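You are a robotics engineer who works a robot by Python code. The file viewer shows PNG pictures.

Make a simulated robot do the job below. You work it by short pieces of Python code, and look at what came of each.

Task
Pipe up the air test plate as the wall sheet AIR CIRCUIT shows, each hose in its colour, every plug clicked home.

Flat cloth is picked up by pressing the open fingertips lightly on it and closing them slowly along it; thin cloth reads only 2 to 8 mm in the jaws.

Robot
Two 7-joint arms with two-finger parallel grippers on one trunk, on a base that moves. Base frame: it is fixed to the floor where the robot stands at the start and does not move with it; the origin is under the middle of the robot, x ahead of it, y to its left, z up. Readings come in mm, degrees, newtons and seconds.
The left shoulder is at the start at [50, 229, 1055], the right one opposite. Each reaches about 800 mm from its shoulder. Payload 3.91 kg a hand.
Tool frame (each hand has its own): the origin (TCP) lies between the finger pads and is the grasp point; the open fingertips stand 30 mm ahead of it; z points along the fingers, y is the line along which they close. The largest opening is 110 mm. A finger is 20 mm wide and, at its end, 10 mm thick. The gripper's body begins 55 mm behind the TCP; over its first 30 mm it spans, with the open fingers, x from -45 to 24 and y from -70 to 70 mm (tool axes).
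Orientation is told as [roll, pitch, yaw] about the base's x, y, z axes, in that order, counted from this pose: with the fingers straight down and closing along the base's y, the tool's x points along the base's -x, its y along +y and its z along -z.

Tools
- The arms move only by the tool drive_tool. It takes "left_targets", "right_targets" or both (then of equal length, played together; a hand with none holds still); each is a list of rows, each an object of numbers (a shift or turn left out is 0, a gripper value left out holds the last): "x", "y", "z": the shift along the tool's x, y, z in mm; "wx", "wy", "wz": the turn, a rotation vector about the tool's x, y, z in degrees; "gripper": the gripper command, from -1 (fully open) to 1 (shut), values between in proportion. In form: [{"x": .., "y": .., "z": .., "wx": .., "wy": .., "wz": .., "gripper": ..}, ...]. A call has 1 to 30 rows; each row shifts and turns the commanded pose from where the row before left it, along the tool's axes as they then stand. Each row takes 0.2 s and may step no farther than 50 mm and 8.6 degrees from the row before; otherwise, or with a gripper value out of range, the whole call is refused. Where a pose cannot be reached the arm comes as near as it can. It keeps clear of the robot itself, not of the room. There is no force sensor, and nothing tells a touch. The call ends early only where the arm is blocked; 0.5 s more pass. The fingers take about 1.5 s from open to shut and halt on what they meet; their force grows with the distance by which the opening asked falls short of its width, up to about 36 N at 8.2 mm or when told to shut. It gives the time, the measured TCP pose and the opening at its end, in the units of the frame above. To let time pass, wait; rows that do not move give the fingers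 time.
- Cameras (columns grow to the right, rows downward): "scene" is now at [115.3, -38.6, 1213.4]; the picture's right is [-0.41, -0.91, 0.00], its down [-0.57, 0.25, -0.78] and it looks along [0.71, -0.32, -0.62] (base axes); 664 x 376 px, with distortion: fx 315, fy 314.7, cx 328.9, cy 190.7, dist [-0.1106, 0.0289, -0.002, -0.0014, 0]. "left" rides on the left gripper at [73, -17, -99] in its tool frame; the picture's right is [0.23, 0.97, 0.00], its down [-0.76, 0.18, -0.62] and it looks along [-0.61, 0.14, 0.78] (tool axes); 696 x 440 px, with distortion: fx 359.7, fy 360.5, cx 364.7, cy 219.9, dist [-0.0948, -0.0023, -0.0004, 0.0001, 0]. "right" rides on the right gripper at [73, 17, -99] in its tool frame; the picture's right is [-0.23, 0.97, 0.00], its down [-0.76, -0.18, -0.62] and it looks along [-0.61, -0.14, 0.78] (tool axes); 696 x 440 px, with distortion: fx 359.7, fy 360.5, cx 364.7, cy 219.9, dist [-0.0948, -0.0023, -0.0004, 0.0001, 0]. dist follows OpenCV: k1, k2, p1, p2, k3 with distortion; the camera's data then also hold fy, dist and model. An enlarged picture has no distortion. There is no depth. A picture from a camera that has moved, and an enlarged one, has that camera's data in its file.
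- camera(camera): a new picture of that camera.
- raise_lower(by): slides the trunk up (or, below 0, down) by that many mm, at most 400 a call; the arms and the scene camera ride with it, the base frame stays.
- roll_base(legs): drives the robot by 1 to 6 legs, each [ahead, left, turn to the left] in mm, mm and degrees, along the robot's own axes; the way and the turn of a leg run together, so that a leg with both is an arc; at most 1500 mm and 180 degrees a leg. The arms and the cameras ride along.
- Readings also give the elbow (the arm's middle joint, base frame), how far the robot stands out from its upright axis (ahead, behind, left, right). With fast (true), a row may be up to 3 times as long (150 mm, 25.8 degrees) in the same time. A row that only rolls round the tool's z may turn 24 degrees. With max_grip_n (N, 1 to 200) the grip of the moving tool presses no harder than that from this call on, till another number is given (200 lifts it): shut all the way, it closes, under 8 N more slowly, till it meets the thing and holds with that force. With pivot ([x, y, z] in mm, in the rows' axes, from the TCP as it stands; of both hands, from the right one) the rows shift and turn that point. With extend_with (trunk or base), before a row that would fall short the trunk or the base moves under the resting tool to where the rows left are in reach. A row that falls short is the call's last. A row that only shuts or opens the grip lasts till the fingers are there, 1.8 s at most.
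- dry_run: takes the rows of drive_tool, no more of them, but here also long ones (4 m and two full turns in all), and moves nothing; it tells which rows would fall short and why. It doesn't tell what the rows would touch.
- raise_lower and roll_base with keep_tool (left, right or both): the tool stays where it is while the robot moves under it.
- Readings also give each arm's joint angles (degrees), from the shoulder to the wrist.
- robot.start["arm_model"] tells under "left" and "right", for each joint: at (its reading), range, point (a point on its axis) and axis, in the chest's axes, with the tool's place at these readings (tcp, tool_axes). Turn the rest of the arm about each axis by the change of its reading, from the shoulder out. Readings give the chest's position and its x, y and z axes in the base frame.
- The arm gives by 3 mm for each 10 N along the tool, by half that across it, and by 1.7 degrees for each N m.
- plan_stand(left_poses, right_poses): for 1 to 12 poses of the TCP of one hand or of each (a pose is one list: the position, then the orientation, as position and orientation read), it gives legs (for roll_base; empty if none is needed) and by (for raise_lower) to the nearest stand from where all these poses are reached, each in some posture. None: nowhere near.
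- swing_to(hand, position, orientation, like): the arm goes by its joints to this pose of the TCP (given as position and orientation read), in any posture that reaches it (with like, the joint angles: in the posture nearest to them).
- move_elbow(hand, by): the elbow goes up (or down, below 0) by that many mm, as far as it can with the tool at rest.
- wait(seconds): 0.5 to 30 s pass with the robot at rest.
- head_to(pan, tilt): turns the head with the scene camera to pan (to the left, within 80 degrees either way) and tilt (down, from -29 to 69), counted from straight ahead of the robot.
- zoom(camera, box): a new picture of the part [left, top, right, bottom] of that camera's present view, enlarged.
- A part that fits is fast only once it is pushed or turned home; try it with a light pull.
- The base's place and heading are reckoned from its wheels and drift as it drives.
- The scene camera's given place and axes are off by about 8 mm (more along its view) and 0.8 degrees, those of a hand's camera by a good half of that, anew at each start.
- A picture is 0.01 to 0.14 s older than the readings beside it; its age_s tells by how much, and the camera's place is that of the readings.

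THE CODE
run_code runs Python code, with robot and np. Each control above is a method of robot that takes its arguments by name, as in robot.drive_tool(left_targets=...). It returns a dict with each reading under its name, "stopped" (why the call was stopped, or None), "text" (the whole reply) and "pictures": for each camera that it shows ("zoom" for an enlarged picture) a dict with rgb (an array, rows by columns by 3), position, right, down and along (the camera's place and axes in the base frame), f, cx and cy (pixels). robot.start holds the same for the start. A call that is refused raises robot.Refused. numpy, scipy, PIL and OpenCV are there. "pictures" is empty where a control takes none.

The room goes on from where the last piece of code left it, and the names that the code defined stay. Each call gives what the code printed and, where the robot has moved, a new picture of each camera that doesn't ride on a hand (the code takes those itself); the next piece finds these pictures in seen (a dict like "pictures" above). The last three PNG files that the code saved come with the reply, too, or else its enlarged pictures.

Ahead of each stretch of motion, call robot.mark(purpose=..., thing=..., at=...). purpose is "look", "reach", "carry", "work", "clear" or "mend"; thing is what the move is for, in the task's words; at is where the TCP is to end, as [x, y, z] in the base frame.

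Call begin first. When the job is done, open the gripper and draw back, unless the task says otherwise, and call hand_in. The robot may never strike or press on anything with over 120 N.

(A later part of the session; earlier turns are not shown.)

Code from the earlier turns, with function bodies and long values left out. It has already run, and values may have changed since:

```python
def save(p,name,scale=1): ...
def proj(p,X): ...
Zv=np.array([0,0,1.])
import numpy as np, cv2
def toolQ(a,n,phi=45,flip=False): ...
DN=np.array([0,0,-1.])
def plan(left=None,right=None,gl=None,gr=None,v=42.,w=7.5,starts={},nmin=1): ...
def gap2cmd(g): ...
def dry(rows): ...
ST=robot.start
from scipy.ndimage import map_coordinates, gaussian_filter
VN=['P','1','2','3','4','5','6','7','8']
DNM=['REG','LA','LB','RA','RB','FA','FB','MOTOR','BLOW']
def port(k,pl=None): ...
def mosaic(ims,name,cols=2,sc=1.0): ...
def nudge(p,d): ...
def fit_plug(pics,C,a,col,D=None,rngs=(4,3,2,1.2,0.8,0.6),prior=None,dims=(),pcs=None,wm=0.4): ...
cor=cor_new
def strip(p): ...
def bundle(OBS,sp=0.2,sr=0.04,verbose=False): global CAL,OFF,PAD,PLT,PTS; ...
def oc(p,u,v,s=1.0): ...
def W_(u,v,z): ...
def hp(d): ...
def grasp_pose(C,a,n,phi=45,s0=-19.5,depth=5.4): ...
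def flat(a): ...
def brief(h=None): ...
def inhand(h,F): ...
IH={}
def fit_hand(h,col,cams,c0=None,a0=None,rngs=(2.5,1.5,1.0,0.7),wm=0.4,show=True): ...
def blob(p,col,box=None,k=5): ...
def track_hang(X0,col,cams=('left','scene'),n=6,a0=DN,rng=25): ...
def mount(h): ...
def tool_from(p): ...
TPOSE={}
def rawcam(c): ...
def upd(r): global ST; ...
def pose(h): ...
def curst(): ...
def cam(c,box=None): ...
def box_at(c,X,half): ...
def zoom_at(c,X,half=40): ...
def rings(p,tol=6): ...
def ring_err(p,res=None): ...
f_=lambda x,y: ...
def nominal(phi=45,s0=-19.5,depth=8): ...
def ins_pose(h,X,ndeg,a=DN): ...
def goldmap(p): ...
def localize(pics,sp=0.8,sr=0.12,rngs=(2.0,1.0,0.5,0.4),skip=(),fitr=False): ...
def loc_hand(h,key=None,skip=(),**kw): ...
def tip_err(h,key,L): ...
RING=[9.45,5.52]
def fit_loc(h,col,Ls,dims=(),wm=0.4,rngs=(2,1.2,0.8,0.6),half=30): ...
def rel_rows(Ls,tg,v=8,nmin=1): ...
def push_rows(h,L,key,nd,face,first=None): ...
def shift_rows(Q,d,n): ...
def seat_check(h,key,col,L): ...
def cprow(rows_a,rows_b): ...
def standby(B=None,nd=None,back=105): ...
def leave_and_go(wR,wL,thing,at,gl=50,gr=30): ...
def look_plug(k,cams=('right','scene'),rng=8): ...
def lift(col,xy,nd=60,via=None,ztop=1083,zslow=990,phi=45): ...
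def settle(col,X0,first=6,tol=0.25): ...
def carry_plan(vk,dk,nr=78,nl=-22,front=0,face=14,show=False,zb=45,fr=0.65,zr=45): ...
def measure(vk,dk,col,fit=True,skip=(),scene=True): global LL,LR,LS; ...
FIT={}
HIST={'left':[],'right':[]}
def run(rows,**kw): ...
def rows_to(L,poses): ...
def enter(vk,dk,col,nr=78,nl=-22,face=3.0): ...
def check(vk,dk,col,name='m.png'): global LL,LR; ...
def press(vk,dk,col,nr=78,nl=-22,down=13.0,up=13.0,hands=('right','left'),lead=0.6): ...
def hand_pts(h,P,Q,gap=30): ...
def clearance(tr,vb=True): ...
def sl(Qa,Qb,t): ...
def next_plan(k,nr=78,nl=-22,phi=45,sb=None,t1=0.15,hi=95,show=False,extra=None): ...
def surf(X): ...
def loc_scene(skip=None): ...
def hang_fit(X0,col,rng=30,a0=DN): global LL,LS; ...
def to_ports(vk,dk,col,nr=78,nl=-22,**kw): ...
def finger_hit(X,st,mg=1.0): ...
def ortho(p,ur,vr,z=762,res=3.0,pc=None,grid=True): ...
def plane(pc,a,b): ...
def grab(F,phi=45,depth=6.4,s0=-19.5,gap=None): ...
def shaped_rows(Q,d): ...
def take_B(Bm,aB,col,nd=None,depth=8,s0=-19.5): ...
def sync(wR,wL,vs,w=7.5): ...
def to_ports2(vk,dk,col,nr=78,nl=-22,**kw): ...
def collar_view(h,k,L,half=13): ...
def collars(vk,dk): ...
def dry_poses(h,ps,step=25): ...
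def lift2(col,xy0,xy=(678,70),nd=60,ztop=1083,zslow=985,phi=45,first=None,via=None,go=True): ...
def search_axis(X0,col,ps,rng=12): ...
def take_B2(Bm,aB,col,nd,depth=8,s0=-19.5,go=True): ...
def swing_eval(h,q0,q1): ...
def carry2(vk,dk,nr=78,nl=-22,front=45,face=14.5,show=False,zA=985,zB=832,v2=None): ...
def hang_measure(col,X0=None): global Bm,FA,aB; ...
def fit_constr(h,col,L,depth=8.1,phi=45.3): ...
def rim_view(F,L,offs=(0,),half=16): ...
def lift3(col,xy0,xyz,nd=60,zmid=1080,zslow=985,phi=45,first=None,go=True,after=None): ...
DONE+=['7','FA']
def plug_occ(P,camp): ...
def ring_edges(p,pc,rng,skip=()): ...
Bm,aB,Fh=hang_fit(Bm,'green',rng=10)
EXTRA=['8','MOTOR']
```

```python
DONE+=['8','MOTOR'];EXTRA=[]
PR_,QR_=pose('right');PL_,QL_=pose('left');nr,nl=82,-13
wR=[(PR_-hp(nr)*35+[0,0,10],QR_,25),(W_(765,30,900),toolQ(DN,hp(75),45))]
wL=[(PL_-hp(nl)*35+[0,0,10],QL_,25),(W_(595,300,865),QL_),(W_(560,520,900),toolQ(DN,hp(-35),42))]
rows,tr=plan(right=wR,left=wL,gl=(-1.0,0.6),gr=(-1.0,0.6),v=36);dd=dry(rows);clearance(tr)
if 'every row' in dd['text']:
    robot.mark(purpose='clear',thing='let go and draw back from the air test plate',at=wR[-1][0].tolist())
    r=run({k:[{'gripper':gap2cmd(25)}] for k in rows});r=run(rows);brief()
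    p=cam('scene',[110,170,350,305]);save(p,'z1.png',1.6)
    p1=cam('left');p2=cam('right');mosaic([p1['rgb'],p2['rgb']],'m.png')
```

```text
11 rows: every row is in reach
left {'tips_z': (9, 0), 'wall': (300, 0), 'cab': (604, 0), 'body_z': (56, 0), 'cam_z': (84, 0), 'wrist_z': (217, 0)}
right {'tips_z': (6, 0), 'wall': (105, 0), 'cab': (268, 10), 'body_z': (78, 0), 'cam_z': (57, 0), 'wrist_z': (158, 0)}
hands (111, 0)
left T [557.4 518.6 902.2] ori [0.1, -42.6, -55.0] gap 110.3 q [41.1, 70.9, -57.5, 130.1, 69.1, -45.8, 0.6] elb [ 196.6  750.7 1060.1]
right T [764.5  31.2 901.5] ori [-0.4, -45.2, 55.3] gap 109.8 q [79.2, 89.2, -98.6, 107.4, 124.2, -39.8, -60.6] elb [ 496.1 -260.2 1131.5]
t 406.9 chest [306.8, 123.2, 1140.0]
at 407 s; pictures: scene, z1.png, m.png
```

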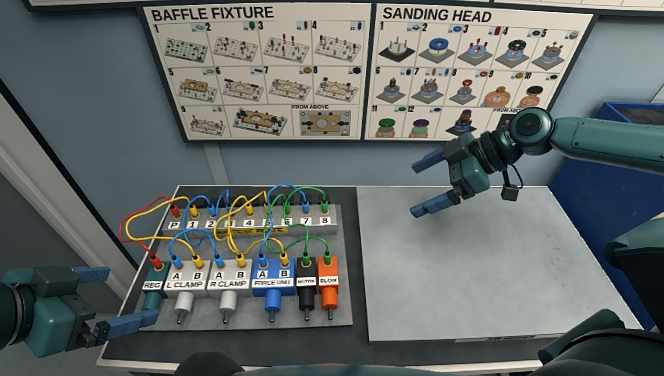

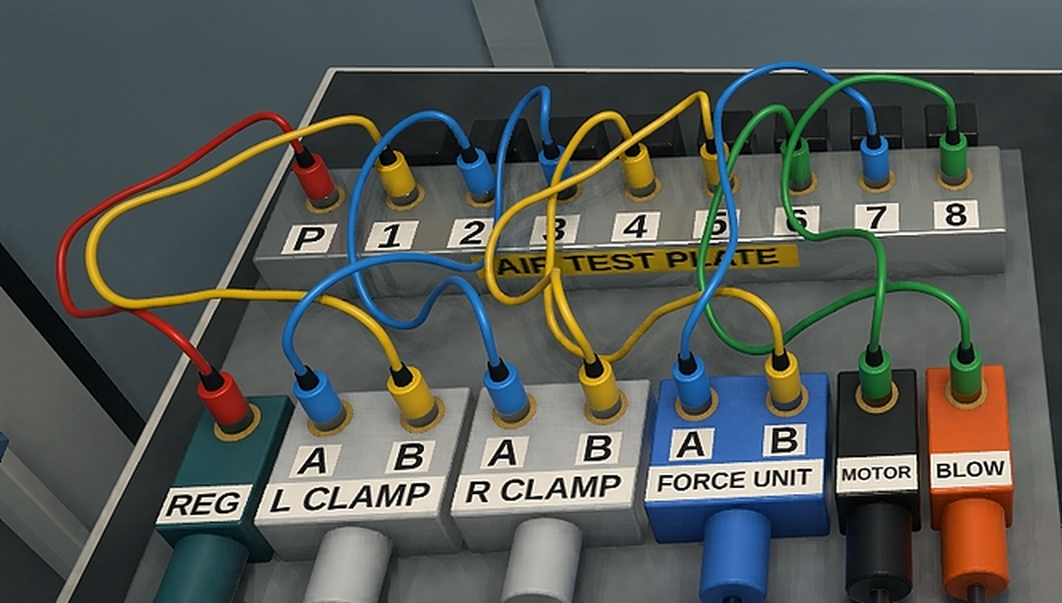

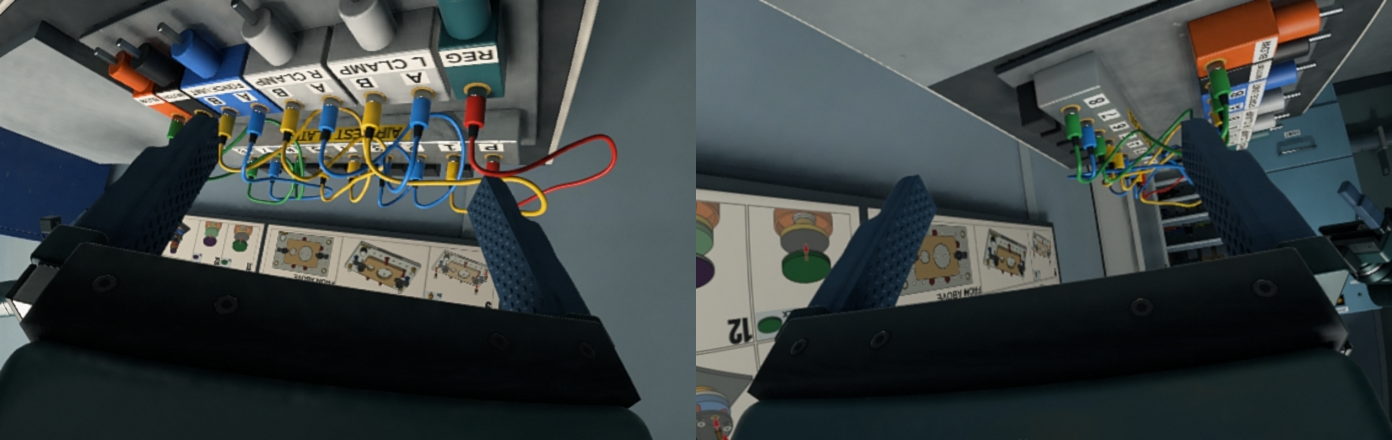

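```python
colof={'P':'red','REG':'red','1':'yellow','LB':'yellow','2':'blue','RA':'blue','3':'blue','LA':'blue','4':'yellow','FB':'yellow','5':'yellow','RB':'yellow','6':'green','BLOW':'green','7':'blue','FA':'blue','8':'green','MOTOR':'green'}
LS=loc_scene();LL=loc_hand('left',skip=tuple(DONE),rngs=(2,1,.5,.4));LR=loc_hand('right',skip=tuple(DONE),rngs=(2,1,.5,.4))
tiles=[];tiles2=[]
for k in VN+DNM:
    X=port(k);out=[]
    for c,L in(('scene',LS),(('right',LR) if k in('8','7','BLOW','MOTOR') else('left',LL))):
        p=zoom_at(c,X+[0,0,12],22);pc=nudge(cor(p),L['x'])
        F=fit_plug([p],X,DN,colof[k],rngs=(1.5,1,.6),wm=0.2,pcs=[pc],prior=lambda CC,aa:np.r_[(CC-X)[:2]/0.1,aa[:2]*57/0.5])
        out.append((round(F['C'][2]-X[2],2),F['q'][0][0]))
        ppm=F['E'][0]['ppm'];u=proj(pc,X+[0,0,9])[0];s=160/(34*ppm);M=np.array([[s,0,80-s*u[0]],[0,s,90-s*u[1]]]);im=cv2.warpAffine(p['rgb'],M,(160,180),flags=cv2.INTER_CUBIC)
        if c!='scene': im=np.ascontiguousarray(im[::-1,::-1])
        im=(255*(im/255.)**0.75).astype(np.uint8);cv2.putText(im,k,(3,14),0,.5,(255,255,255),1);(tiles if c=='scene' else tiles2).append(im)
    print(k,out,end=' | ')
mosaic(tiles+tiles2,'m.png',cols=9)
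```

```text
scene [-1.52, 0.43, -0.7, -0.04, -0.12, -0.03] ['1', '2', '3', '4', '5', '6', '7', '8', 'BLOW', 'FA', 'FB', 'LA', 'LB', 'MOTOR', 'P', 'RA', 'RB', 'REG'] 0.16
left loc: dTCP [0.73, 1.3, -0.05] rot [-0.22, 0.14, 0.38] sd [0.16, 0.11, 0.15] ['1', '6', '7', 'FA', 'FB', 'LA', 'LB', 'MOTOR', 'P', 'RA', 'RB', 'REG'] 304 0.23 [-0.11, 0.0]
right loc: dTCP [-1.87, -1.43, 0.31] rot [-0.06, -0.08, 0.03] sd [0.44, 0.42, 0.35] ['7', '8', 'BLOW'] 55 0.15 [0.0, 0.0]
P [(np.float64(-0.08), 42), (np.float64(-0.04), 21)] | 1 [(np.float64(-0.32), 42), (np.float64(-0.08), 26)] | 2 [(np.float64(-0.31), 40), (np.float64(-0.26), 22)] | 3 [(np.float64(0.24), 26), (np.float64(-0.15), 25)] | 4 [(np.float64(-0.34), 39), (np.float64(-0.33), 29)] | 5 [(np.float64(-0.24), 32), (np.float64(-0.42), 18)] | 6 [(np.float64(0.15), 40), (np.float64(-0.3), 29)] | 7 [(np.float64(-0.67), 42), (np.float64(0.14), 31)] | 8 [(np.float64(0.19), 42), (np.float64(0.1), 36)] | REG [(np.float64(0.18), 42), (np.float64(0.86), 42)] | LA [(np.float64(-0.32), 42), (np.float64(-0.14), 41)] | LB [(np.float64(-0.24), 42), (np.float64(-0.1), 34)] | RA [(np.float64(0.15), 42), (np.float64(-0.21), 36)] | RB [(np.float64(-0.29), 39), (np.float64(-0.18), 35)] | FA [(np.float64(-0.82), 39), (np.float64(-0.47), 33)] | FB [(np.float64(-0.14), 42), (np.float64(-0.33), 34)] | MOTOR [(np.float64(0.72), 42), (np.float64(-0.19), 17)] | BLOW [(np.float64(1.9), 30), (np.float64(0.21), 36)] |
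at 407 s; pictures: m.png
```

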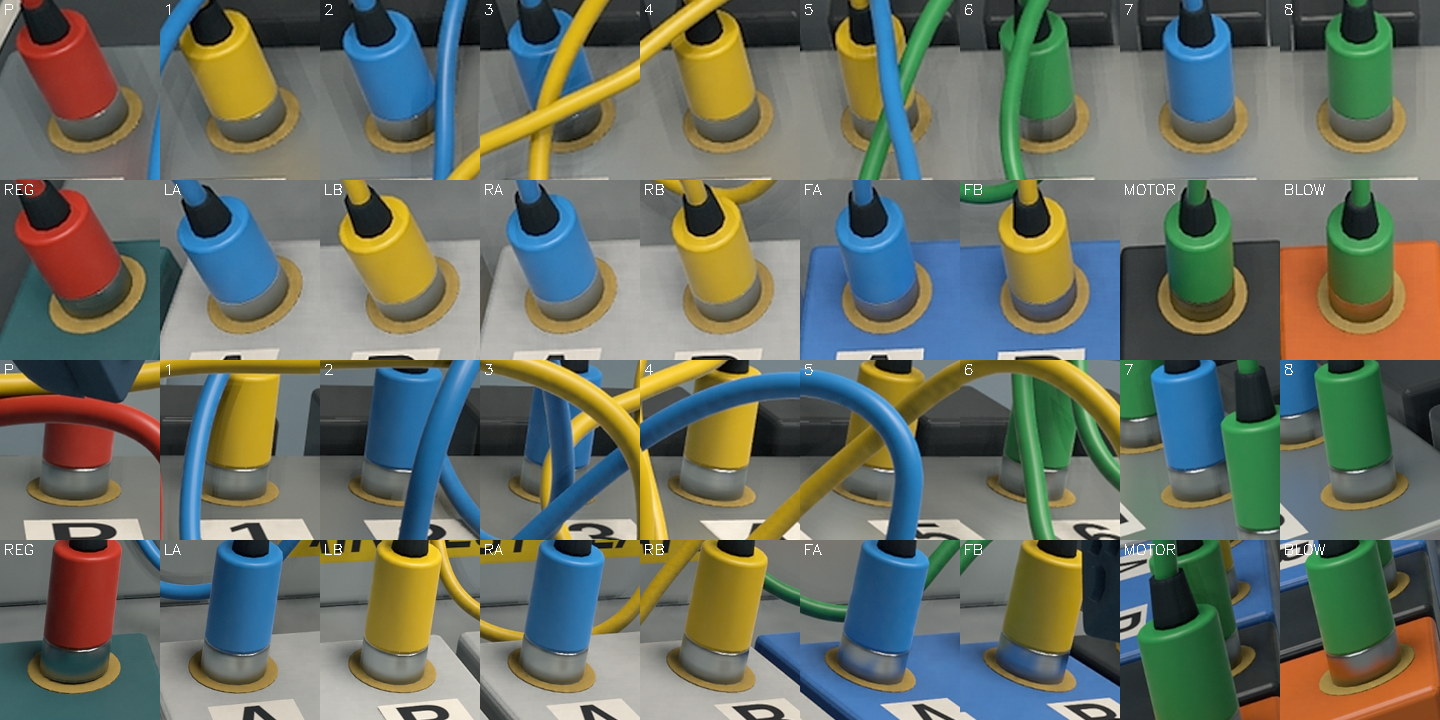

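```python
ims=[]
for k in('REG','LA','P'):
    X=port(k);p=zoom_at('left',X+[0,0,14],20);pc=nudge(cor(p),LL['x']);ppm=pc['f']/((X-pc['position'])@pc['along']);u=proj(pc,X+[0,0,15])[0];s=460/(30*ppm);M=np.array([[s,0,230-s*u[0]],[0,s,350-s*u[1]]])
    im=cv2.warpAffine(p['rgb'],M,(460,700),flags=cv2.INTER_CUBIC);im=(255*(im/255.)**0.65).astype(np.uint8)
    e1=flat(pc['position']-X);e2=np.cross(Zv,e1);th=np.radians(np.linspace(-80,80,9));arc=np.outer(np.cos(th),e1)+np.outer(np.sin(th),e2)
    for r_,z_ in((9.45,0),(6.85,0),(6.85,7.4),(6.85,27.0),(2.7,36.2)):
        for q in proj(pc,X+arc*r_+[0,0,z_]): cv2.circle(im,tuple(np.round(M[:,:2]@q+M[:,2]).astype(int).tolist()),2,(255,255,255),-1)
    ims.append(np.ascontiguousarray(im[::-1,::-1]))
mosaic(ims,'m.png',cols=3)
```

```text
at 407 s; pictures: m.png
```

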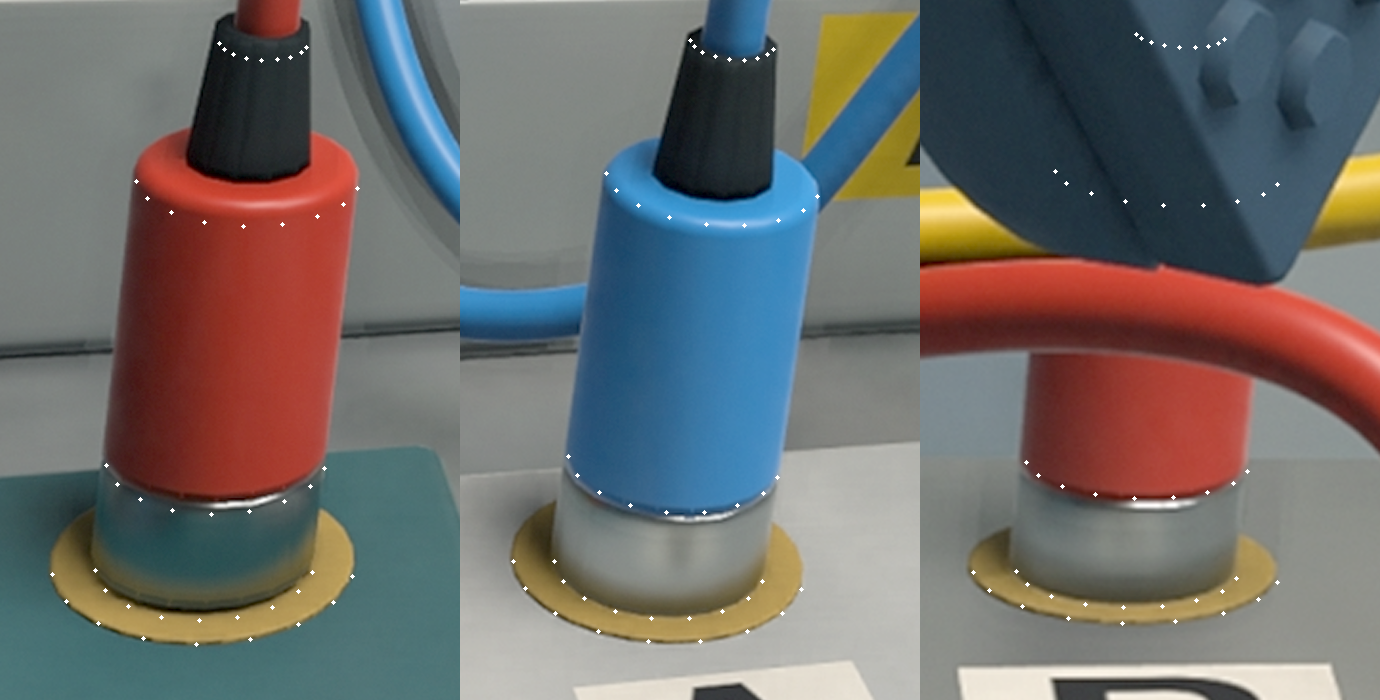

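```python
nl=-14;Creg=port('REG')+[0,0,1.0]
Pg,Qg=grasp_pose(Creg,DN,hp(nl),45,-19.8,8)
TPOSE['left']=(LL['P'],LL['Q'])
rows,tr=plan(left=[(Pg-hp(nl)*60+[0,0,25],Qg),(Pg-hp(nl)*28+[0,0,3],Qg,18)],gl=gap2cmd(26),v=24);dd=dry(rows);clearance(tr)
robot.mark(purpose='mend',thing='red plug at REG',at=Pg.tolist())
r=run(rows);brief('left')
LL=loc_hand('left','REG',skip=tuple(DONE))
def seat_view(h,L,ks,w=300,hgt=330,span=30):
    ims=[]
    for k in ks:
        X=port(k);p=zoom_at(h,X+[0,0,6]-L['x'][:3],14);pc=nudge(cor(p),L['x']);ppm=pc['f']/((X-pc['position'])@pc['along']);u=proj(pc,X+[0,0,7])[0];s=w/(span*ppm);M=np.array([[s,0,w/2-s*u[0]],[0,s,hgt/2-s*u[1]]])
        im=cv2.warpAffine(p['rgb'],M,(w,hgt),flags=cv2.INTER_CUBIC);im=(255*(im/255.)**0.65).astype(np.uint8)
        e1=flat(pc['position']-X);e2=np.cross(Zv,e1);th=np.radians(np.linspace(-80,80,9));arc=np.outer(np.cos(th),e1)+np.outer(np.sin(th),e2)
        for r_,z_ in((9.45,0),(6.85,7.4)):
            for q in proj(pc,X+arc*r_+[0,0,z_]): cv2.circle(im,tuple(np.round(M[:,:2]@q+M[:,2]).astype(int).tolist()),1,(255,255,255),-1)
        if h!='scene': im=np.ascontiguousarray(im[::-1,::-1])
        cv2.putText(im,k,(3,16),0,.6,(255,255,255),1);ims.append(im)
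    return ims
mosaic(seat_view('left',LL,['REG','LA','LB','RA','RB','P','1','2','3','4'],w=270,hgt=250),'m.png',cols=5);save(cam('left'),'l.png')
```

```text
8 rows: every row is in reach
left {'tips_z': (10, 7), 'wall': (333, 7), 'cab': (866, 0), 'body_z': (60, 7), 'cam_z': (89, 7), 'wrist_z': (223, 7)}
left T [635.7 545.6 819.2] ori [0.3, -44.5, -34.3] gap 25.7 q [34.9, 55.0, -59.3, 113.5, 39.0, -44.0, 25.5] elb [243.3 718.5 988.8]
t 408.9 chest [306.2, 123.8, 1138.8]
left loc: dTCP [0.07, 1.61, 0.13] rot [-0.03, 0.1, 0.03] sd [0.23, 0.12, 0.1] ['FA', 'LA', 'LB', 'RA', 'RB', 'REG'] 175 0.15 [-0.01, 0.0]
at 409 s; pictures: scene, m.png, l.png
```

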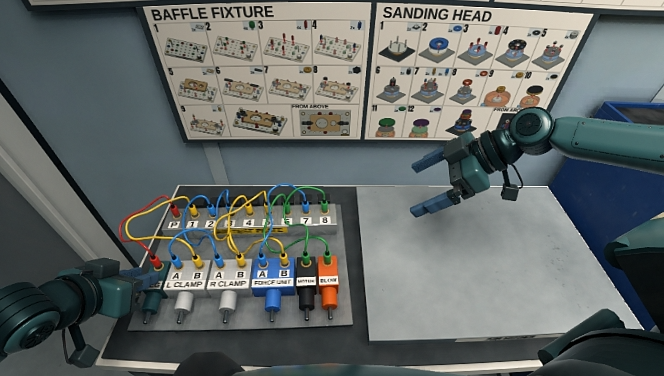

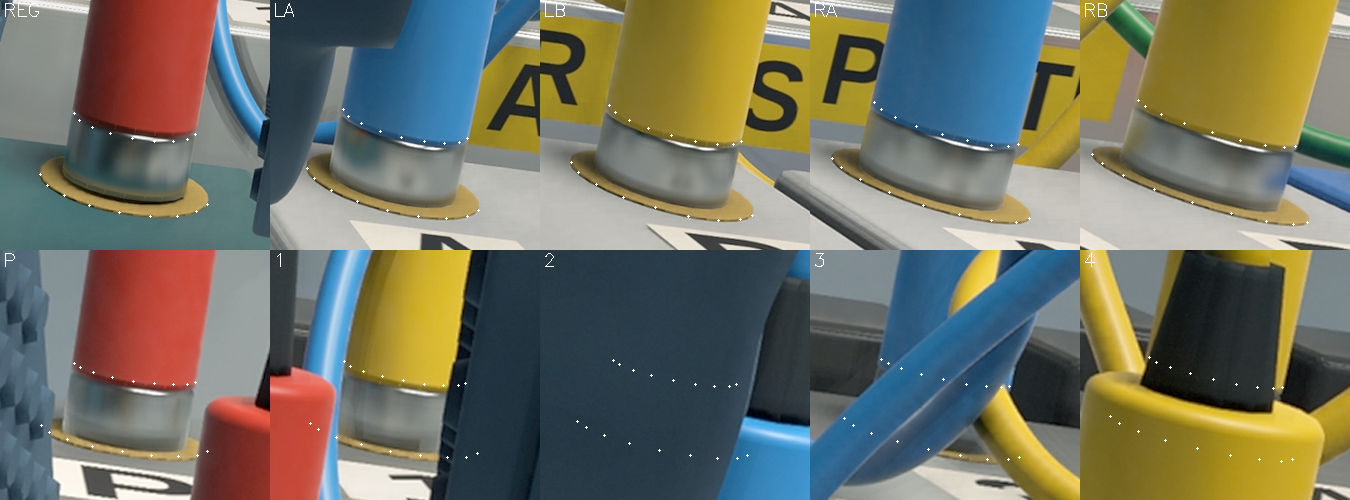

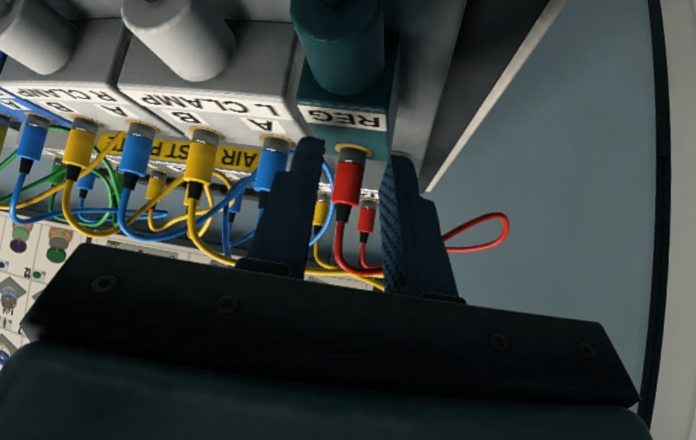

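```python
TPOSE['left']=(LL['P'],LL['Q'])
rows,tr=plan(left=[(Pg,Qg)],v=10);rows['left_targets'].append({'gripper':1})
r=run(rows);print('gap',ST['left_finger_gap']);IH['left']=nominal(45,-19.8,8)
LL=loc_hand('left','REG',skip=tuple(DONE));tip_err('left','REG',LL)
if 11<ST['left_finger_gap']<14.5:
    robot.mark(purpose='mend',thing='press the red plug at REG home and pull lightly',at=(Pg-[0,0,1]).tolist())
    r=run({'left_targets':shift_rows(LL['Q'],DN*12+hp(nl)*0.5,5)+[{'x':0.0}]*3+shift_rows(LL['Q'],-DN*13.5-hp(nl)*0.5,3)})
    LL=loc_hand('left','REG',skip=tuple(DONE));tip_err('left','REG',LL);print('gap',ST['left_finger_gap'])
    mosaic(seat_view('left',LL,['REG','LA','LB'],w=400,hgt=360),'m.png',cols=3)
```

```text
gap 12.7
left loc: dTCP [-0.98, 0.01, 0.72] rot [-0.03, 0.18, -0.06] sd [0.17, 0.12, 0.08] ['FA', 'LA', 'LB', 'RA', 'RB', 'REG'] 177 0.17 [-0.01, 0.0]
left REG tip-port [0.25, 0.29, -7.99] face 0.91 tilt [-0.1, -0.2]
left loc: dTCP [-1.11, 0.27, -0.54] rot [0.04, 0.11, -0.02] sd [0.18, 0.13, 0.09] ['FA', 'LA', 'LB', 'RA', 'RB', 'REG'] 176 0.17 [-0.02, 0.0]
left REG tip-port [0.22, 0.02, -8.15] face 0.75 tilt [-0.2, -0.2]
gap 12.6
at 414 s; pictures: scene, m.png
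```

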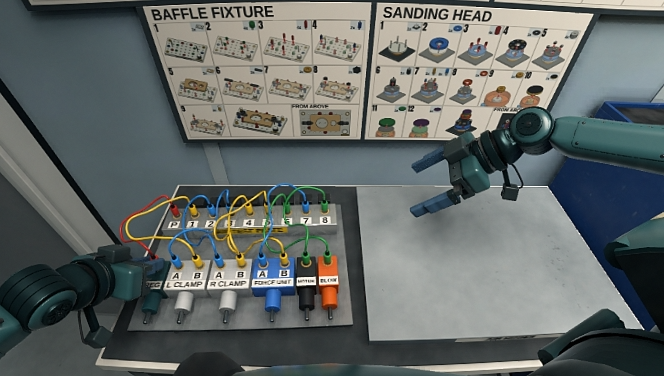

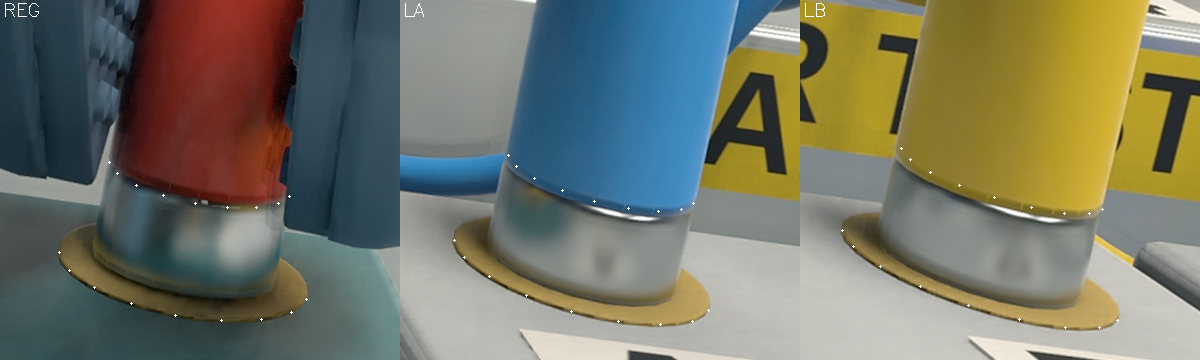

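```python
print(HIST['left'][-3:])
r=run({'left_targets':shift_rows(LL['Q'],-DN*3.0,2)+[{'x':0.0}]*2})
LL=loc_hand('left','REG',skip=tuple(DONE));tip_err('left','REG',LL);print('gap',ST['left_finger_gap'],HIST['left'][-1])
mosaic(seat_view('left',LL,['REG','LA'],w=400,hgt=360),'m.png',cols=3)
```

```text
[(408.9, array([-1.5, -1.7,  2.6]), array([-0. ,  0.5,  0.4])), (410.5, array([-0.1,  0.2,  1.7]), array([-0.1,  0.5,  0.1])), (413.5, array([ 0.1, -0.3,  1.3]), array([0.1, 0.6, 0.1]))]
left loc: dTCP [-1.0, 0.11, 0.17] rot [-0.0, 0.07, -0.06] sd [0.18, 0.13, 0.09] ['FA', 'LA', 'LB', 'RA', 'RB', 'REG'] 173 0.2 [-0.01, 0.0]
left REG tip-port [0.4, -0.04, -6.1] face 2.8 tilt [-0.6, -0.2]
gap 12.6 (414.4, array([ 0.4, -0.2, -0.2]), array([0.1, 1. , 0. ]))
at 414 s; pictures: scene, m.png
```

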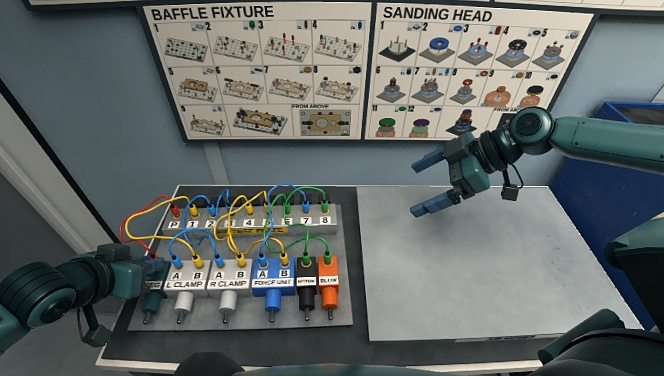

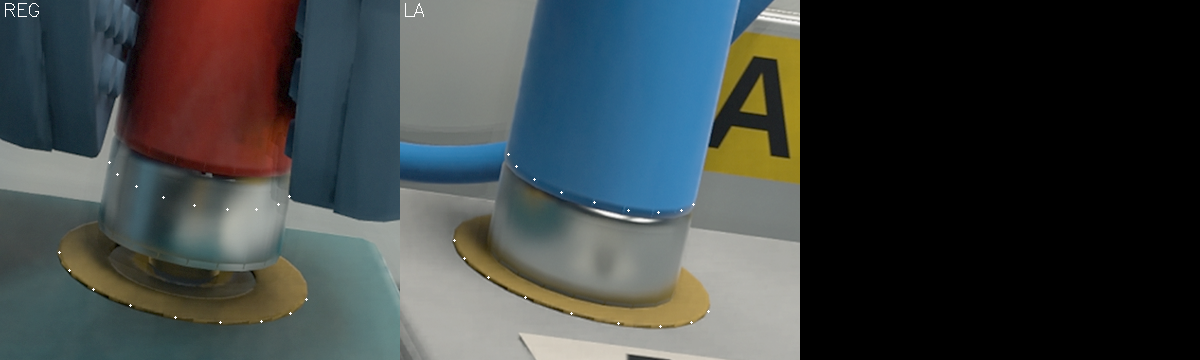

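```python
import inspect
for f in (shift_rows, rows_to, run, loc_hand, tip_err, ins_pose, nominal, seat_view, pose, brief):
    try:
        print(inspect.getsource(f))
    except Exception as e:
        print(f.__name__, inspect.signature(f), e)
print(IH, nl)
print(LL.keys())
print(pose('left'))
```

```text
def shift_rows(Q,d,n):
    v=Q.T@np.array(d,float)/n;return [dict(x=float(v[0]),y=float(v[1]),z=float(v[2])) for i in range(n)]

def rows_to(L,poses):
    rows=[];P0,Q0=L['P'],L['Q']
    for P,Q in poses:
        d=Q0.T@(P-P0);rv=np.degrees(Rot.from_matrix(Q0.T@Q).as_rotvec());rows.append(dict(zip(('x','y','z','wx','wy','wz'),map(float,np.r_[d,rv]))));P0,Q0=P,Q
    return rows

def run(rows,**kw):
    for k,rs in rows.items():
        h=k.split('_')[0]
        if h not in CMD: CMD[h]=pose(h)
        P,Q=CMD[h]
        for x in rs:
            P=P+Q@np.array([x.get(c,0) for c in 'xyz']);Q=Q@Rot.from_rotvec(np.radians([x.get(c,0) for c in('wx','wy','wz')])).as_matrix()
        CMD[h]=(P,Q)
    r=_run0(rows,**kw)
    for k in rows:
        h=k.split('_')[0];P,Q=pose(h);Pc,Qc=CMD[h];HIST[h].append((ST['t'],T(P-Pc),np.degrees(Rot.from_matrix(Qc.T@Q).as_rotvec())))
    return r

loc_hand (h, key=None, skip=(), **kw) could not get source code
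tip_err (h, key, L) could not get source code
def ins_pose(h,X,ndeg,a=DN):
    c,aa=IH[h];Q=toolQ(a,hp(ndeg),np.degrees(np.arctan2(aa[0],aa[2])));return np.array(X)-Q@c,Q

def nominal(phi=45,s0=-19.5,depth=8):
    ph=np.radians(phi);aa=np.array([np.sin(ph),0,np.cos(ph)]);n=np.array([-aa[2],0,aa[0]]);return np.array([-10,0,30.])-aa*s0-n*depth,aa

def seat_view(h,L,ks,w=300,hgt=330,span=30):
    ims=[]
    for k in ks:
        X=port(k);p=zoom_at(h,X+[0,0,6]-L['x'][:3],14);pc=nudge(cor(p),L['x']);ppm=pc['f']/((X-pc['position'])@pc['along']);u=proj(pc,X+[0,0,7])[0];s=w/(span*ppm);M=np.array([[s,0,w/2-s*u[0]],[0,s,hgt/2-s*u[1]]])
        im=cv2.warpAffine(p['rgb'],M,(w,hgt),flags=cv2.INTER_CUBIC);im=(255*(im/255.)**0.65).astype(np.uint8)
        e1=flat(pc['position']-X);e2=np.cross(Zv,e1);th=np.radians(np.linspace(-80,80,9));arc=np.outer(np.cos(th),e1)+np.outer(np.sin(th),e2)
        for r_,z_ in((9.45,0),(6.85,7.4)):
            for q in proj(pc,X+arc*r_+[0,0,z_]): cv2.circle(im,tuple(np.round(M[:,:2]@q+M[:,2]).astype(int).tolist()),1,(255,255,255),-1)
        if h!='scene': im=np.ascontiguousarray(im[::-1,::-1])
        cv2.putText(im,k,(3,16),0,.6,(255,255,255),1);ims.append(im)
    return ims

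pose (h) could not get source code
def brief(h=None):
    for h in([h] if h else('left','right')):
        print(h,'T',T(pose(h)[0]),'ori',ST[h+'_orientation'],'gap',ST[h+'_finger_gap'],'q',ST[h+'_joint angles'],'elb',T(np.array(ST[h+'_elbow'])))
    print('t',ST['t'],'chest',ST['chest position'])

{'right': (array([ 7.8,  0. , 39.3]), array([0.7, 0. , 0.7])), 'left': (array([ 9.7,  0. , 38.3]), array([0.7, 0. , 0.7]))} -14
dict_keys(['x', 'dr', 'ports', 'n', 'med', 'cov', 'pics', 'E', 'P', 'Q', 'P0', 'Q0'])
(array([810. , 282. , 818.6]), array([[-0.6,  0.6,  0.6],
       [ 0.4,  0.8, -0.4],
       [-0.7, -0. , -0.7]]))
at 414 s; pictures: none, as the robot has not moved
```

```python
robot.mark(purpose='mend',thing='red hose plug at REG',at=[float(x) for x in LL['P']+[0,0,11]])
run({'left_targets':shift_rows(LL['Q'],-DN*10.5,3)})
SK=tuple(k for k in DONE if k!='REG')
LL=loc_hand('left','REG',skip=SK)
print(tip_err('left','REG',LL))
brief('left')
ims=seat_view('left',LL,['REG','LA'])
p=cam('left')
save(p,'l.png') if True else None
mosaic(ims,'m.png')
```

```text
left loc: dTCP [-0.26, -0.09, 1.24] rot [-0.06, -0.15, -0.03] sd [0.12, 0.08, 0.07] ['2', '3', 'FA', 'LA', 'LB', 'RA', 'RB', 'REG'] 210 0.2 [-0.02, 0.0]
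left REG tip-port [1.38, 0.57, 9.6] face 18.5 tilt [0.5, -0.2]
[1.5 0.1 9.6]
left T [664.6 542.3 832.9] ori [-0.3, -45.3, -33.6] gap 12.6 q [38.3, 50.7, -58.6, 110.1, 40.9, -46.4, 24.1] elb [267.4 716.7 980.5]
t 415.5 chest [306.1, 123.5, 1140.0]
at 415 s; pictures: scene, l.png, m.png
```

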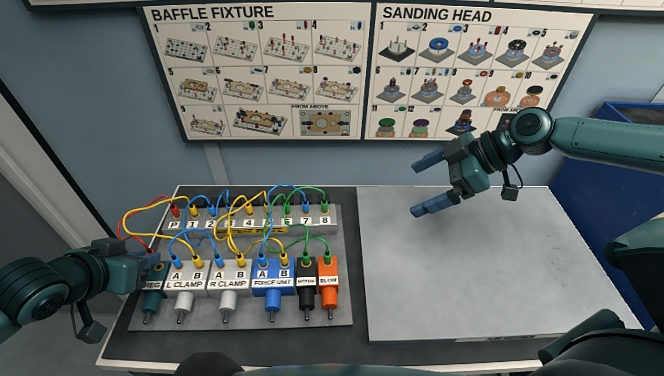

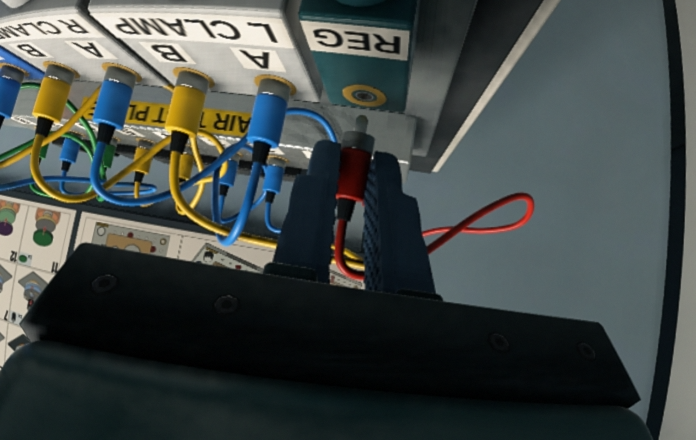

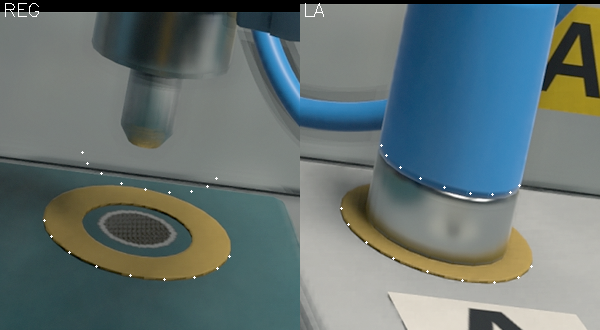

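```python
c,aa=IH['left']
Xf=LL['P']+LL['Q']@c; A=LL['Q']@aa
p=zoom_at('left',Xf-LL['x'][:3]+[0,0,-3],22);pc=nudge(cor(p),LL['x'])
im=(255*(p['rgb']/255.)**0.7).astype(np.uint8).copy()
e1=np.cross(A,[1,0,0]);e1/=np.linalg.norm(e1);e2=np.cross(A,e1);th=np.radians(np.arange(0,360,20));arc=np.outer(np.cos(th),e1)+np.outer(np.sin(th),e2)
for r_,s_ in((6.85,0),(6.85,-7.4),(1.5,8.9),(2.4,6.5)):
    for q in proj(pc,Xf+A*s_+arc*r_): cv2.circle(im,tuple(np.round(q).astype(int).tolist()),1,(255,255,255),-1)
for q in proj(pc,port('REG')+arc*9.45): cv2.circle(im,tuple(np.round(q).astype(int).tolist()),1,(0,255,0),-1)
from PIL import Image
Image.fromarray(np.ascontiguousarray(im[::-1,::-1])).save('ov.png')
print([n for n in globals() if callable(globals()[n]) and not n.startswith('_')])
```

```text
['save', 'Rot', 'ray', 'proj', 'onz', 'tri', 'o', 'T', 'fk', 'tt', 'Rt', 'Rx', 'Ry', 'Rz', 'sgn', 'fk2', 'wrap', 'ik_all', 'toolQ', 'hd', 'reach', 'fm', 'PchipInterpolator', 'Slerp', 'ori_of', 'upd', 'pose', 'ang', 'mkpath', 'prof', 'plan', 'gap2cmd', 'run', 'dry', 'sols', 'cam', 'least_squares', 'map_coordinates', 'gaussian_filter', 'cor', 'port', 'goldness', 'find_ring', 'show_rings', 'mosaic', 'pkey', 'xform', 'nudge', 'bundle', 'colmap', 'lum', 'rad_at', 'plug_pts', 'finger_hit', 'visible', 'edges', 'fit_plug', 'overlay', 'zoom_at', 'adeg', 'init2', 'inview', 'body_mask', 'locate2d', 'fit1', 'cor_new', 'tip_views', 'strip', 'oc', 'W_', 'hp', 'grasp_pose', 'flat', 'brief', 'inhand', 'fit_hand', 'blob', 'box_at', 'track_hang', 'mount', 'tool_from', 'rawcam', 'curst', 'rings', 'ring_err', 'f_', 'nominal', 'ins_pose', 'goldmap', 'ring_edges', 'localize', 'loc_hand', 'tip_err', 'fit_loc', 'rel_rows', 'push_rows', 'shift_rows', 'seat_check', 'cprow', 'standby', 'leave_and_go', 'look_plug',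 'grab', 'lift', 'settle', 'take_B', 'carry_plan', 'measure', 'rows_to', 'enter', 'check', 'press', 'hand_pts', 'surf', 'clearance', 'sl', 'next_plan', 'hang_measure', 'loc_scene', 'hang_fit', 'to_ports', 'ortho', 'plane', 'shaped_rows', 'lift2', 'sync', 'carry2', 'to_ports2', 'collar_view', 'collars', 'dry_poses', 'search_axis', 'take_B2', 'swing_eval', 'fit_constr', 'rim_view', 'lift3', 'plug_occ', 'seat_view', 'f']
at 415 s; pictures: ov.png
```

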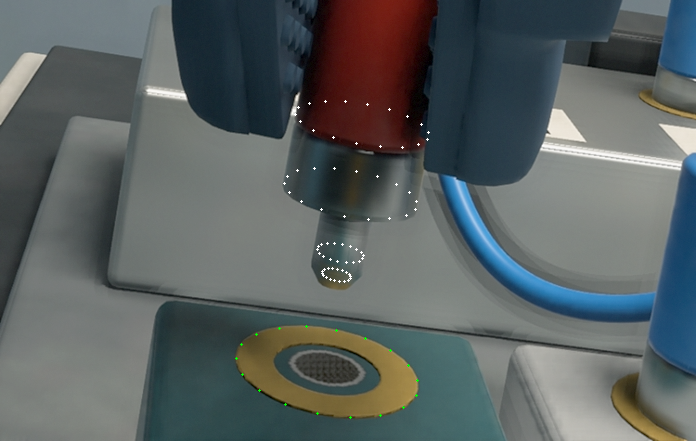

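```python
P1,Q1=ins_pose('left',port('REG'),nl)
robot.mark(purpose='mend',thing='red hose plug into REG',at=[float(x) for x in P1])
rows=rows_to(LL,[(P1+[0,0,z],Q1) for z in (15,12.5,10.5,8.5,6,3.5)])
print([{k:round(v,2) for k,v in r.items()} for r in rows])
run({'left_targets':rows})
LL=loc_hand('left','REG',skip=SK)
print(tip_err('left','REG',LL))
mosaic(seat_view('left',LL,['REG','LA']),'m.png')
```

```text
[{'x': 2.94, 'y': -0.87, 'z': 1.74, 'wx': 0.06, 'wy': 0.52, 'wz': 0.15}, {'x': 1.77, 'y': 0.0, 'z': 1.77, 'wx': 0.0, 'wy': 0.0, 'wz': 0.0}, {'x': 1.41, 'y': 0.0, 'z': 1.41, 'wx': 0.0, 'wy': 0.0, 'wz': 0.0}, {'x': 1.41, 'y': 0.0, 'z': 1.41, 'wx': 0.0, 'wy': 0.0, 'wz': 0.0}, {'x': 1.77, 'y': 0.0, 'z': 1.77, 'wx': 0.0, 'wy': 0.0, 'wz': 0.0}, {'x': 1.77, 'y': 0.0, 'z': 1.77, 'wx': 0.0, 'wy': 0.0, 'wz': 0.0}]
left loc: dTCP [-0.44, 1.32, 0.22] rot [0.05, 0.06, -0.08] sd [0.17, 0.13, 0.09] ['FA', 'LA', 'LB', 'RA', 'RB', 'REG'] 176 0.18 [-0.01, 0.0]
left REG tip-port [0.37, -0.22, -2.11] face 6.79 tilt [0.1, -0.2]
[ 0.3 -0.3 -2.1]
at 417 s; pictures: scene, m.png
```

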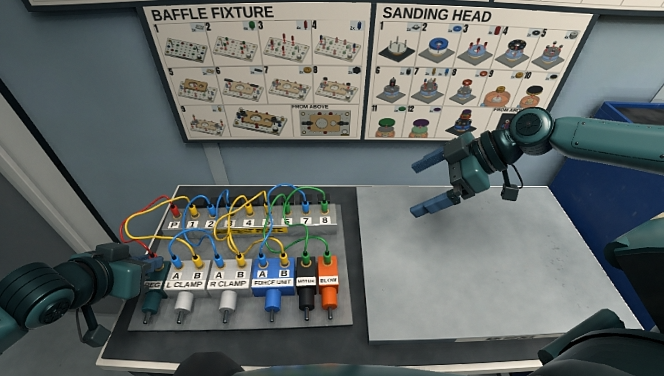

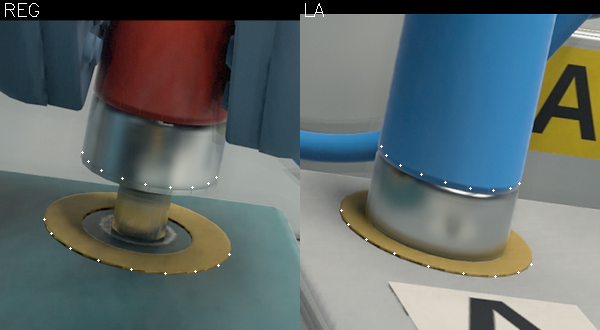

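```python
Q=LL['Q']
robot.mark(purpose='work',thing='press red hose plug home at REG',at=[float(x) for x in P1])
run({'left_targets':shift_rows(Q,DN*15+hp(nl)*0.6,5)+[{'x':0.0}]*2})
LLp=loc_hand('left','REG',skip=SK)
print(tip_err('left','REG',LLp))
i1=seat_view('left',LLp,['REG'])
run({'left_targets':shift_rows(Q,-DN*11-hp(nl)*0.6,3)})
LL=loc_hand('left','REG',skip=SK)
print(tip_err('left','REG',LL))
mosaic(i1+seat_view('left',LL,['REG','LA']),'m.png')
print(HIST['left'][-3:])
```

```text
left loc: dTCP [-0.78, 0.59, -0.43] rot [0.01, 0.19, -0.06] sd [0.29, 0.26, 0.13] ['FA', 'LA', 'LB', 'RA', 'RB'] 150 0.13 [-0.03, 0.0]
left REG tip-port [0.13, -0.08, -8.39] face 0.51 tilt [0.9, -0.3]
[ 0.1 -0.1 -8.4]
left loc: dTCP [0.63, -0.03, -0.43] rot [0.01, 0.02, 0.01] sd [0.27, 0.24, 0.13] ['FA', 'LA', 'LB', 'RA', 'RB'] 152 0.16 [-0.03, 0.0]
left REG tip-port [-0.11, -0.0, -8.28] face 0.62 tilt [0.2, -0.3]
[-0.1  0.  -8.3]
[(417.0, array([ 0.5, -0.9,  7.8]), array([-0.1, -0.2, -0. ])), (418.5, array([-0.5,  0.2, 16.9]), array([-0.2, -1.1,  0.1])), (419.3, array([-1. ,  0.7,  6.2]), array([ 0. , -0.2, -0.1]))]
at 419 s; pictures: scene, m.png
```

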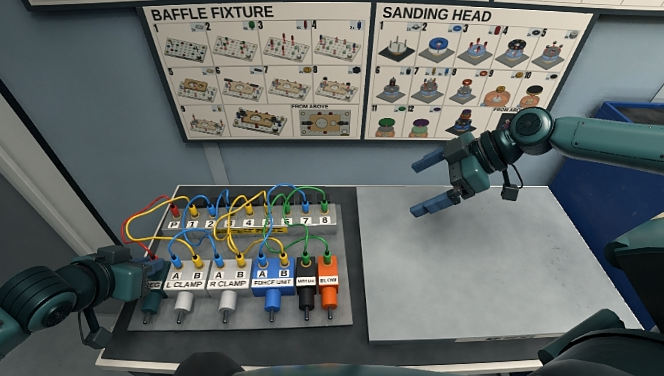

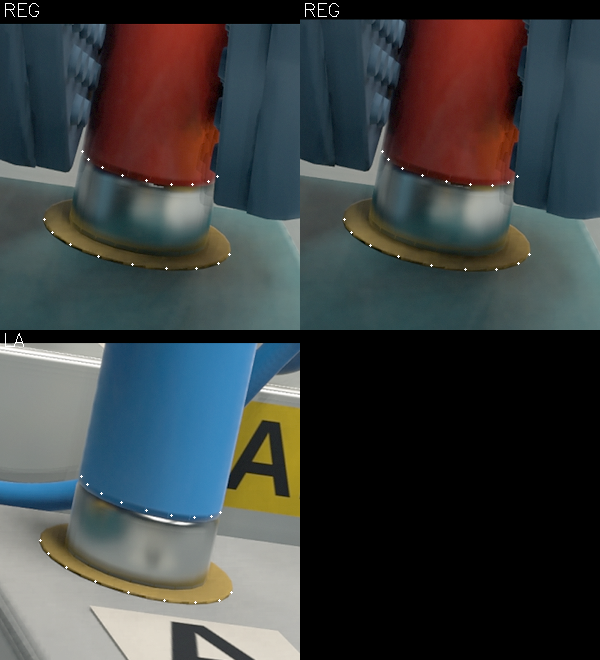

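```python
for h in ('left','right'):
    print(h)
    for t,d,r in HIST[h][-70:]:
        print(round(t,1),np.round(d,1),np.round(r,1))
```

```text
left
92.8 [0.7 1.3 2.9] [-0.1 -0.6  0.1]
95.1 [ 1.4  1.1 -3.4] [ 0.2  0.4 -0.1]
95.9 [-2.1  2.2  0.1] [ 0. -0. -0.]
101.4 [-1.5  0.1 -0.4] [0.1 0.1 0.2]
119.5 [-0.1  0.2 -0.1] [ 0.1 -0.1  0. ]
123.4 [ 0.1  1.1 -1. ] [0.1 0.3 0.1]
124.8 [-0.1 -0.2  3.1] [-0.  -0.1  0.2]
126.9 [-0.6  1.3 -3. ] [0.2 0.7 0. ]
127.9 [0.5 0.3 0.9] [0.  0.3 0.1]
133.7 [-1.5  0.8  1.5] [-0.1  0.3  0.1]
153.5 [-1.2  1.4  0.1] [ 0.  -0.1  0.2]
158.4 [-0.3  0.9  0.5] [-0.1 -0.   0.4]
159.9 [0.4 0.3 4.1] [-0.2 -0.2  0.2]
162.2 [-0.9  1.2 -2.4] [-0.1  0.5  0.2]
163.0 [-0.8  0.4  1.1] [-0.2  0.1  0.2]
167.6 [-0.8  0.3  0.7] [0.  0.2 0.4]
198.7 [-0.1  0.3 -0.8] [-0.1  0.1  0.1]
202.4 [-1.   1.6  0.9] [0.3 0.3 0. ]
203.8 [-1.3 -0.2  3.8] [ 0.1 -0.3  0.2]
206.0 [-1.9  0.4 -2.8] [0.1 0.4 0.2]
206.8 [0.3 1.9 1.5] [ 0.1 -0.   0.2]
211.6 [0.4 0.  0.1] [-0.1 -0.1  0.1]
241.0 [-0.9  0.7 -0.8] [0.  0.2 0.3]
242.8 [-0.6 -0.1 -0.9] [-0.   0.5  0.1]
252.4 [-0.8  1.   0.3] [-0.3  0.2  0.3]
253.8 [-0.4  1.3  2.8] [-0.3 -0.2  0.5]
256.2 [-1.1  0.9 -2.7] [-0.1  0.7  0.3]
257.5 [-0.3  1.8  0.1] [0.1 0.3 0.1]
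260.3 [0.4 0.5 0.4] [0.2 0.1 0.1]
276.2 [-1.6 -0.9  0.5] [-0.   0.4  0.1]
316.7 [-1.6  0.   0.2] [-0.   0.6  0.1]
319.9 [-1.   0.8  0.4] [0.1 0.1 0.4]
321.4 [-1.1  1.1  3. ] [-0.1 -0.3  0.1]
323.6 [-1.2  0.6 -2.5] [-0.1  0.3 -0. ]
324.4 [-1.5  0.4  0.8] [-0.1  0.5  0. ]
329.2 [-1.1 -0.3  1.8] [0.  0.2 0.2]
356.6 [-0.5 -0.6  0.8] [-0.2  0.2  0.4]
360.1 [-0.2  0.1  1.1] [-0.   0.2  0.3]
361.5 [-0.4  0.5  4.9] [-0.  -0.   0.2]
363.8 [-0.7  0.9 -0.7] [0.1 0.5 0.1]
364.7 [-1.6 -0.   1.2] [0.1 0.1 0.2]
371.1 [-1.3 -0.3  0.7] [0.2 0.5 0.3]
395.9 [-0.2 -1.8 -0.4] [-0.   0.3  0.1]
399.4 [-0.5 -0.2  0.2] [-0.2  0.2  0.1]
401.0 [-2.  -0.   4.2] [-0.2 -0.3  0.4]
403.4 [-0.4  1.3 -1.5] [-0.1  0.5  0.3]
404.3 [-0.9 -0.5  1.2] [-0.1  0.1  0.3]
406.9 [-1.7 -0.5  3.2] [-0.   0.1  0.4]
408.9 [-1.5 -1.7  2.6] [-0.   0.5  0.4]
410.5 [-0.1  0.2  1.7] [-0.1  0.5  0.1]
413.5 [ 0.1 -0.3  1.3] [0.1 0.6 0.1]
414.4 [ 0.4 -0.2 -0.2] [0.1 1.  0. ]
415.5 [0.1 0.6 3.5] [-0.1  0.2  0.1]
417.0 [ 0.5 -0.9  7.8] [-0.1 -0.2 -0. ]
418.5 [-0.5  0.2 16.9] [-0.2 -1.1  0.1]
419.3 [-1.   0.7  6.2] [ 0.  -0.2 -0.1]
right
92.8 [-1.2  0.8  3.2] [ 0.2 -0.4 -0. ]
95.1 [-1.5  0.4 -3.7] [ 0.1  0.1 -0. ]
95.9 [-0.2  0.6 -0.5] [-0.1  0.1 -0.3]
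101.4 [-0.6  0.4 -4.4] [-0.1  0.  -0.4]
103.3 [ 0.2 -0.4 -3.3] [-0.   0.  -0.5]
110.6 [ 0.4 -0.3 -3.5] [ 0.  -0.4  0. ]
123.4 [-0.8  0.8 -0.6] [ 0.2 -0.3 -0.1]
124.8 [-0.5 -0.1  1.8] [ 0.2 -0.4 -0. ]
126.9 [ 0.1  1.9 -4.1] [0.  0.1 0.1]
127.9 [ 0.4  0.7 -0.5] [ 0.  -0.4 -0. ]
133.7 [-0.4 -0.8 -5.6] [-0.2  0.3 -0.2]
135.3 [ 0.7  0.2 -5.5] [-0.4  0.4 -0.3]
141.1 [-1.8 -0.5 -3.8] [-0.1 -0.4  0.2]
143.7 [-0.2 -1.6 -2.6] [ 0.1 -0.6 -0.2]
158.4 [-0.4  0.2 -1.8] [-0.1 -0.3 -0.2]
159.9 [ 0.1 -0.1  1.5] [ 0.1 -0.6 -0. ]
162.2 [ 0.7  0.5 -4.4] [-0.  0. -0.]
163.0 [ 0.1 -0.4 -1. ] [ 0.2 -0.6 -0.2]
167.6 [ 0.1 -0.6 -4.9] [ 0.3 -0.2  0. ]
169.4 [ 1.5 -0.6 -6.2] [ 0.2 -0.2  0.2]
174.0 [-0.8 -1.7 -6.1] [-0.2 -0.4 -0.3]
176.6 [-0.8 -0.1 -5.1] [-0.2 -0.5 -0.2]
202.4 [ 0.8 -0.8 -3.5] [ 0.1 -0.2 -0.2]
203.8 [1.2 0.1 0.1] [ 0.2 -0.4 -0.3]
206.0 [-0.1 -0.2 -4.5] [ 0.1 -0.1 -0.2]
206.8 [ 0.5  0.3 -1.3] [ 0.1 -0.5 -0.1]
211.6 [ 1.4 -0.7 -6.8] [0.2 0.2 0.2]
213.4 [ 1.3 -0.9 -6.8] [0.1 0.  0. ]
219.6 [ 0.2 -1.6 -4.9] [-0.3 -0.3  0. ]
222.3 [-0.3 -1.6 -3.1] [ 0.1 -0.4 -0. ]
242.8 [ 0.5 -1.7 -3.5] [ 0.1 -0.1 -0. ]
252.4 [-1.  -1.5 -1. ] [-0.   0.3 -0.1]
253.8 [-1.7 -1.4  2.1] [-0.1  0.1 -0.2]
256.2 [-0.3 -0.6 -3.3] [-0.2  0.4 -0.1]
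257.5 [-0.  -1.3 -0.6] [-0.3  0.  -0.1]
260.3 [-0.6 -0.7 -0.2] [-0.1  0.1 -0. ]
266.7 [-1.7 -1.  -0.6] [ 0.2  0.1 -0. ]
268.4 [-1.1 -0.   0.8] [-0.1 -0.   0.1]
274.1 [-1.2 -0.   0.1] [-0.1 -0.   0.2]
319.9 [-0.6 -0.9  0.2] [ 0.1 -0.1  0. ]
321.4 [-0.9 -0.5  2.3] [ 0.1 -0.2 -0. ]
323.6 [ 0.6  0.1 -4.1] [-0.3  0.3  0.2]
324.4 [ 0.6 -0.4  1. ] [ 0.2 -0.2 -0.2]
329.2 [-3.1 -1.1 -0. ] [0.  0.2 0.1]
331.1 [-2.8 -0.4  0.9] [-0.3  0.2  0.1]
336.2 [-2.  -0.6  0.1] [-0.1  0.1  0.1]
338.8 [-1.1  0.3  0.3] [-0.  -0.   0.1]
360.1 [ 0.2 -0.6  1.1] [-0.1 -0.2  0. ]
361.5 [-0.9  0.1  2. ] [ 0.3 -0.2  0. ]
363.8 [ 1.  -0.5 -3.2] [0.1 0.1 0.2]
364.7 [-0.6 -1.6  0.9] [0.1 0.1 0.1]
371.1 [0.6 0.3 0.2] [ 0.3  0.2 -0.1]
373.1 [-0.2 -0.8  0.6] [0.2 0.1 0.3]
375.0 [-0.9 -1.6  0.6] [0.  0.2 0.1]
376.7 [ 0.5 -0.8  1. ] [-0.2  0.1  0.1]
378.1 [-0.6 -0.8  1.2] [-0.2  0.1  0.1]
384.4 [ 0.3 -0.9  0. ] [0.1 0.  0.3]
387.1 [0.1 0.  0.1] [ 0.  -0.1  0.3]
399.4 [-1.1 -0.4  1.1] [ 0.2  0.2 -0.1]
401.0 [ 0.2 -2.4  3.3] [ 0.  -0.1 -0. ]
403.4 [-0.4 -1.5 -2.3] [-0.3  0.2  0.1]
404.3 [-1.  -0.7  0. ] [-0.3  0.1 -0. ]
406.9 [ 0.  -0.3 -0.3] [ 0.  0. -0.]
at 419 s; pictures: none, as the robot has not moved
```

```python
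robot.mark(purpose='work',thing='light pull on red hose plug at REG',at=[float(x) for x in LL['P']])
run({'left_targets':shift_rows(Q,-DN*6.6,3)+[{'x':0.0}]})
LL=loc_hand('left','REG',skip=SK)
print(tip_err('left','REG',LL))
mosaic(seat_view('left',LL,['REG','LA','P','1']),'m.png')
print(HIST['left'][-1:])
```

```text
left loc: dTCP [0.16, 0.65, 0.35] rot [0.04, 0.02, 0.01] sd [0.26, 0.23, 0.13] ['FA', 'LA', 'LB', 'RA', 'RB'] 154 0.17 [-0.02, 0.0]
left REG tip-port [0.05, -0.06, -6.77] face 2.13 tilt [-0.8, -0.2]
[ 0.  -0.1 -6.8]
[(420.6, array([ 0.3, -0.1,  0.7]), array([ 0.1,  0.8, -0.2]))]
at 421 s; pictures: scene, m.png
```

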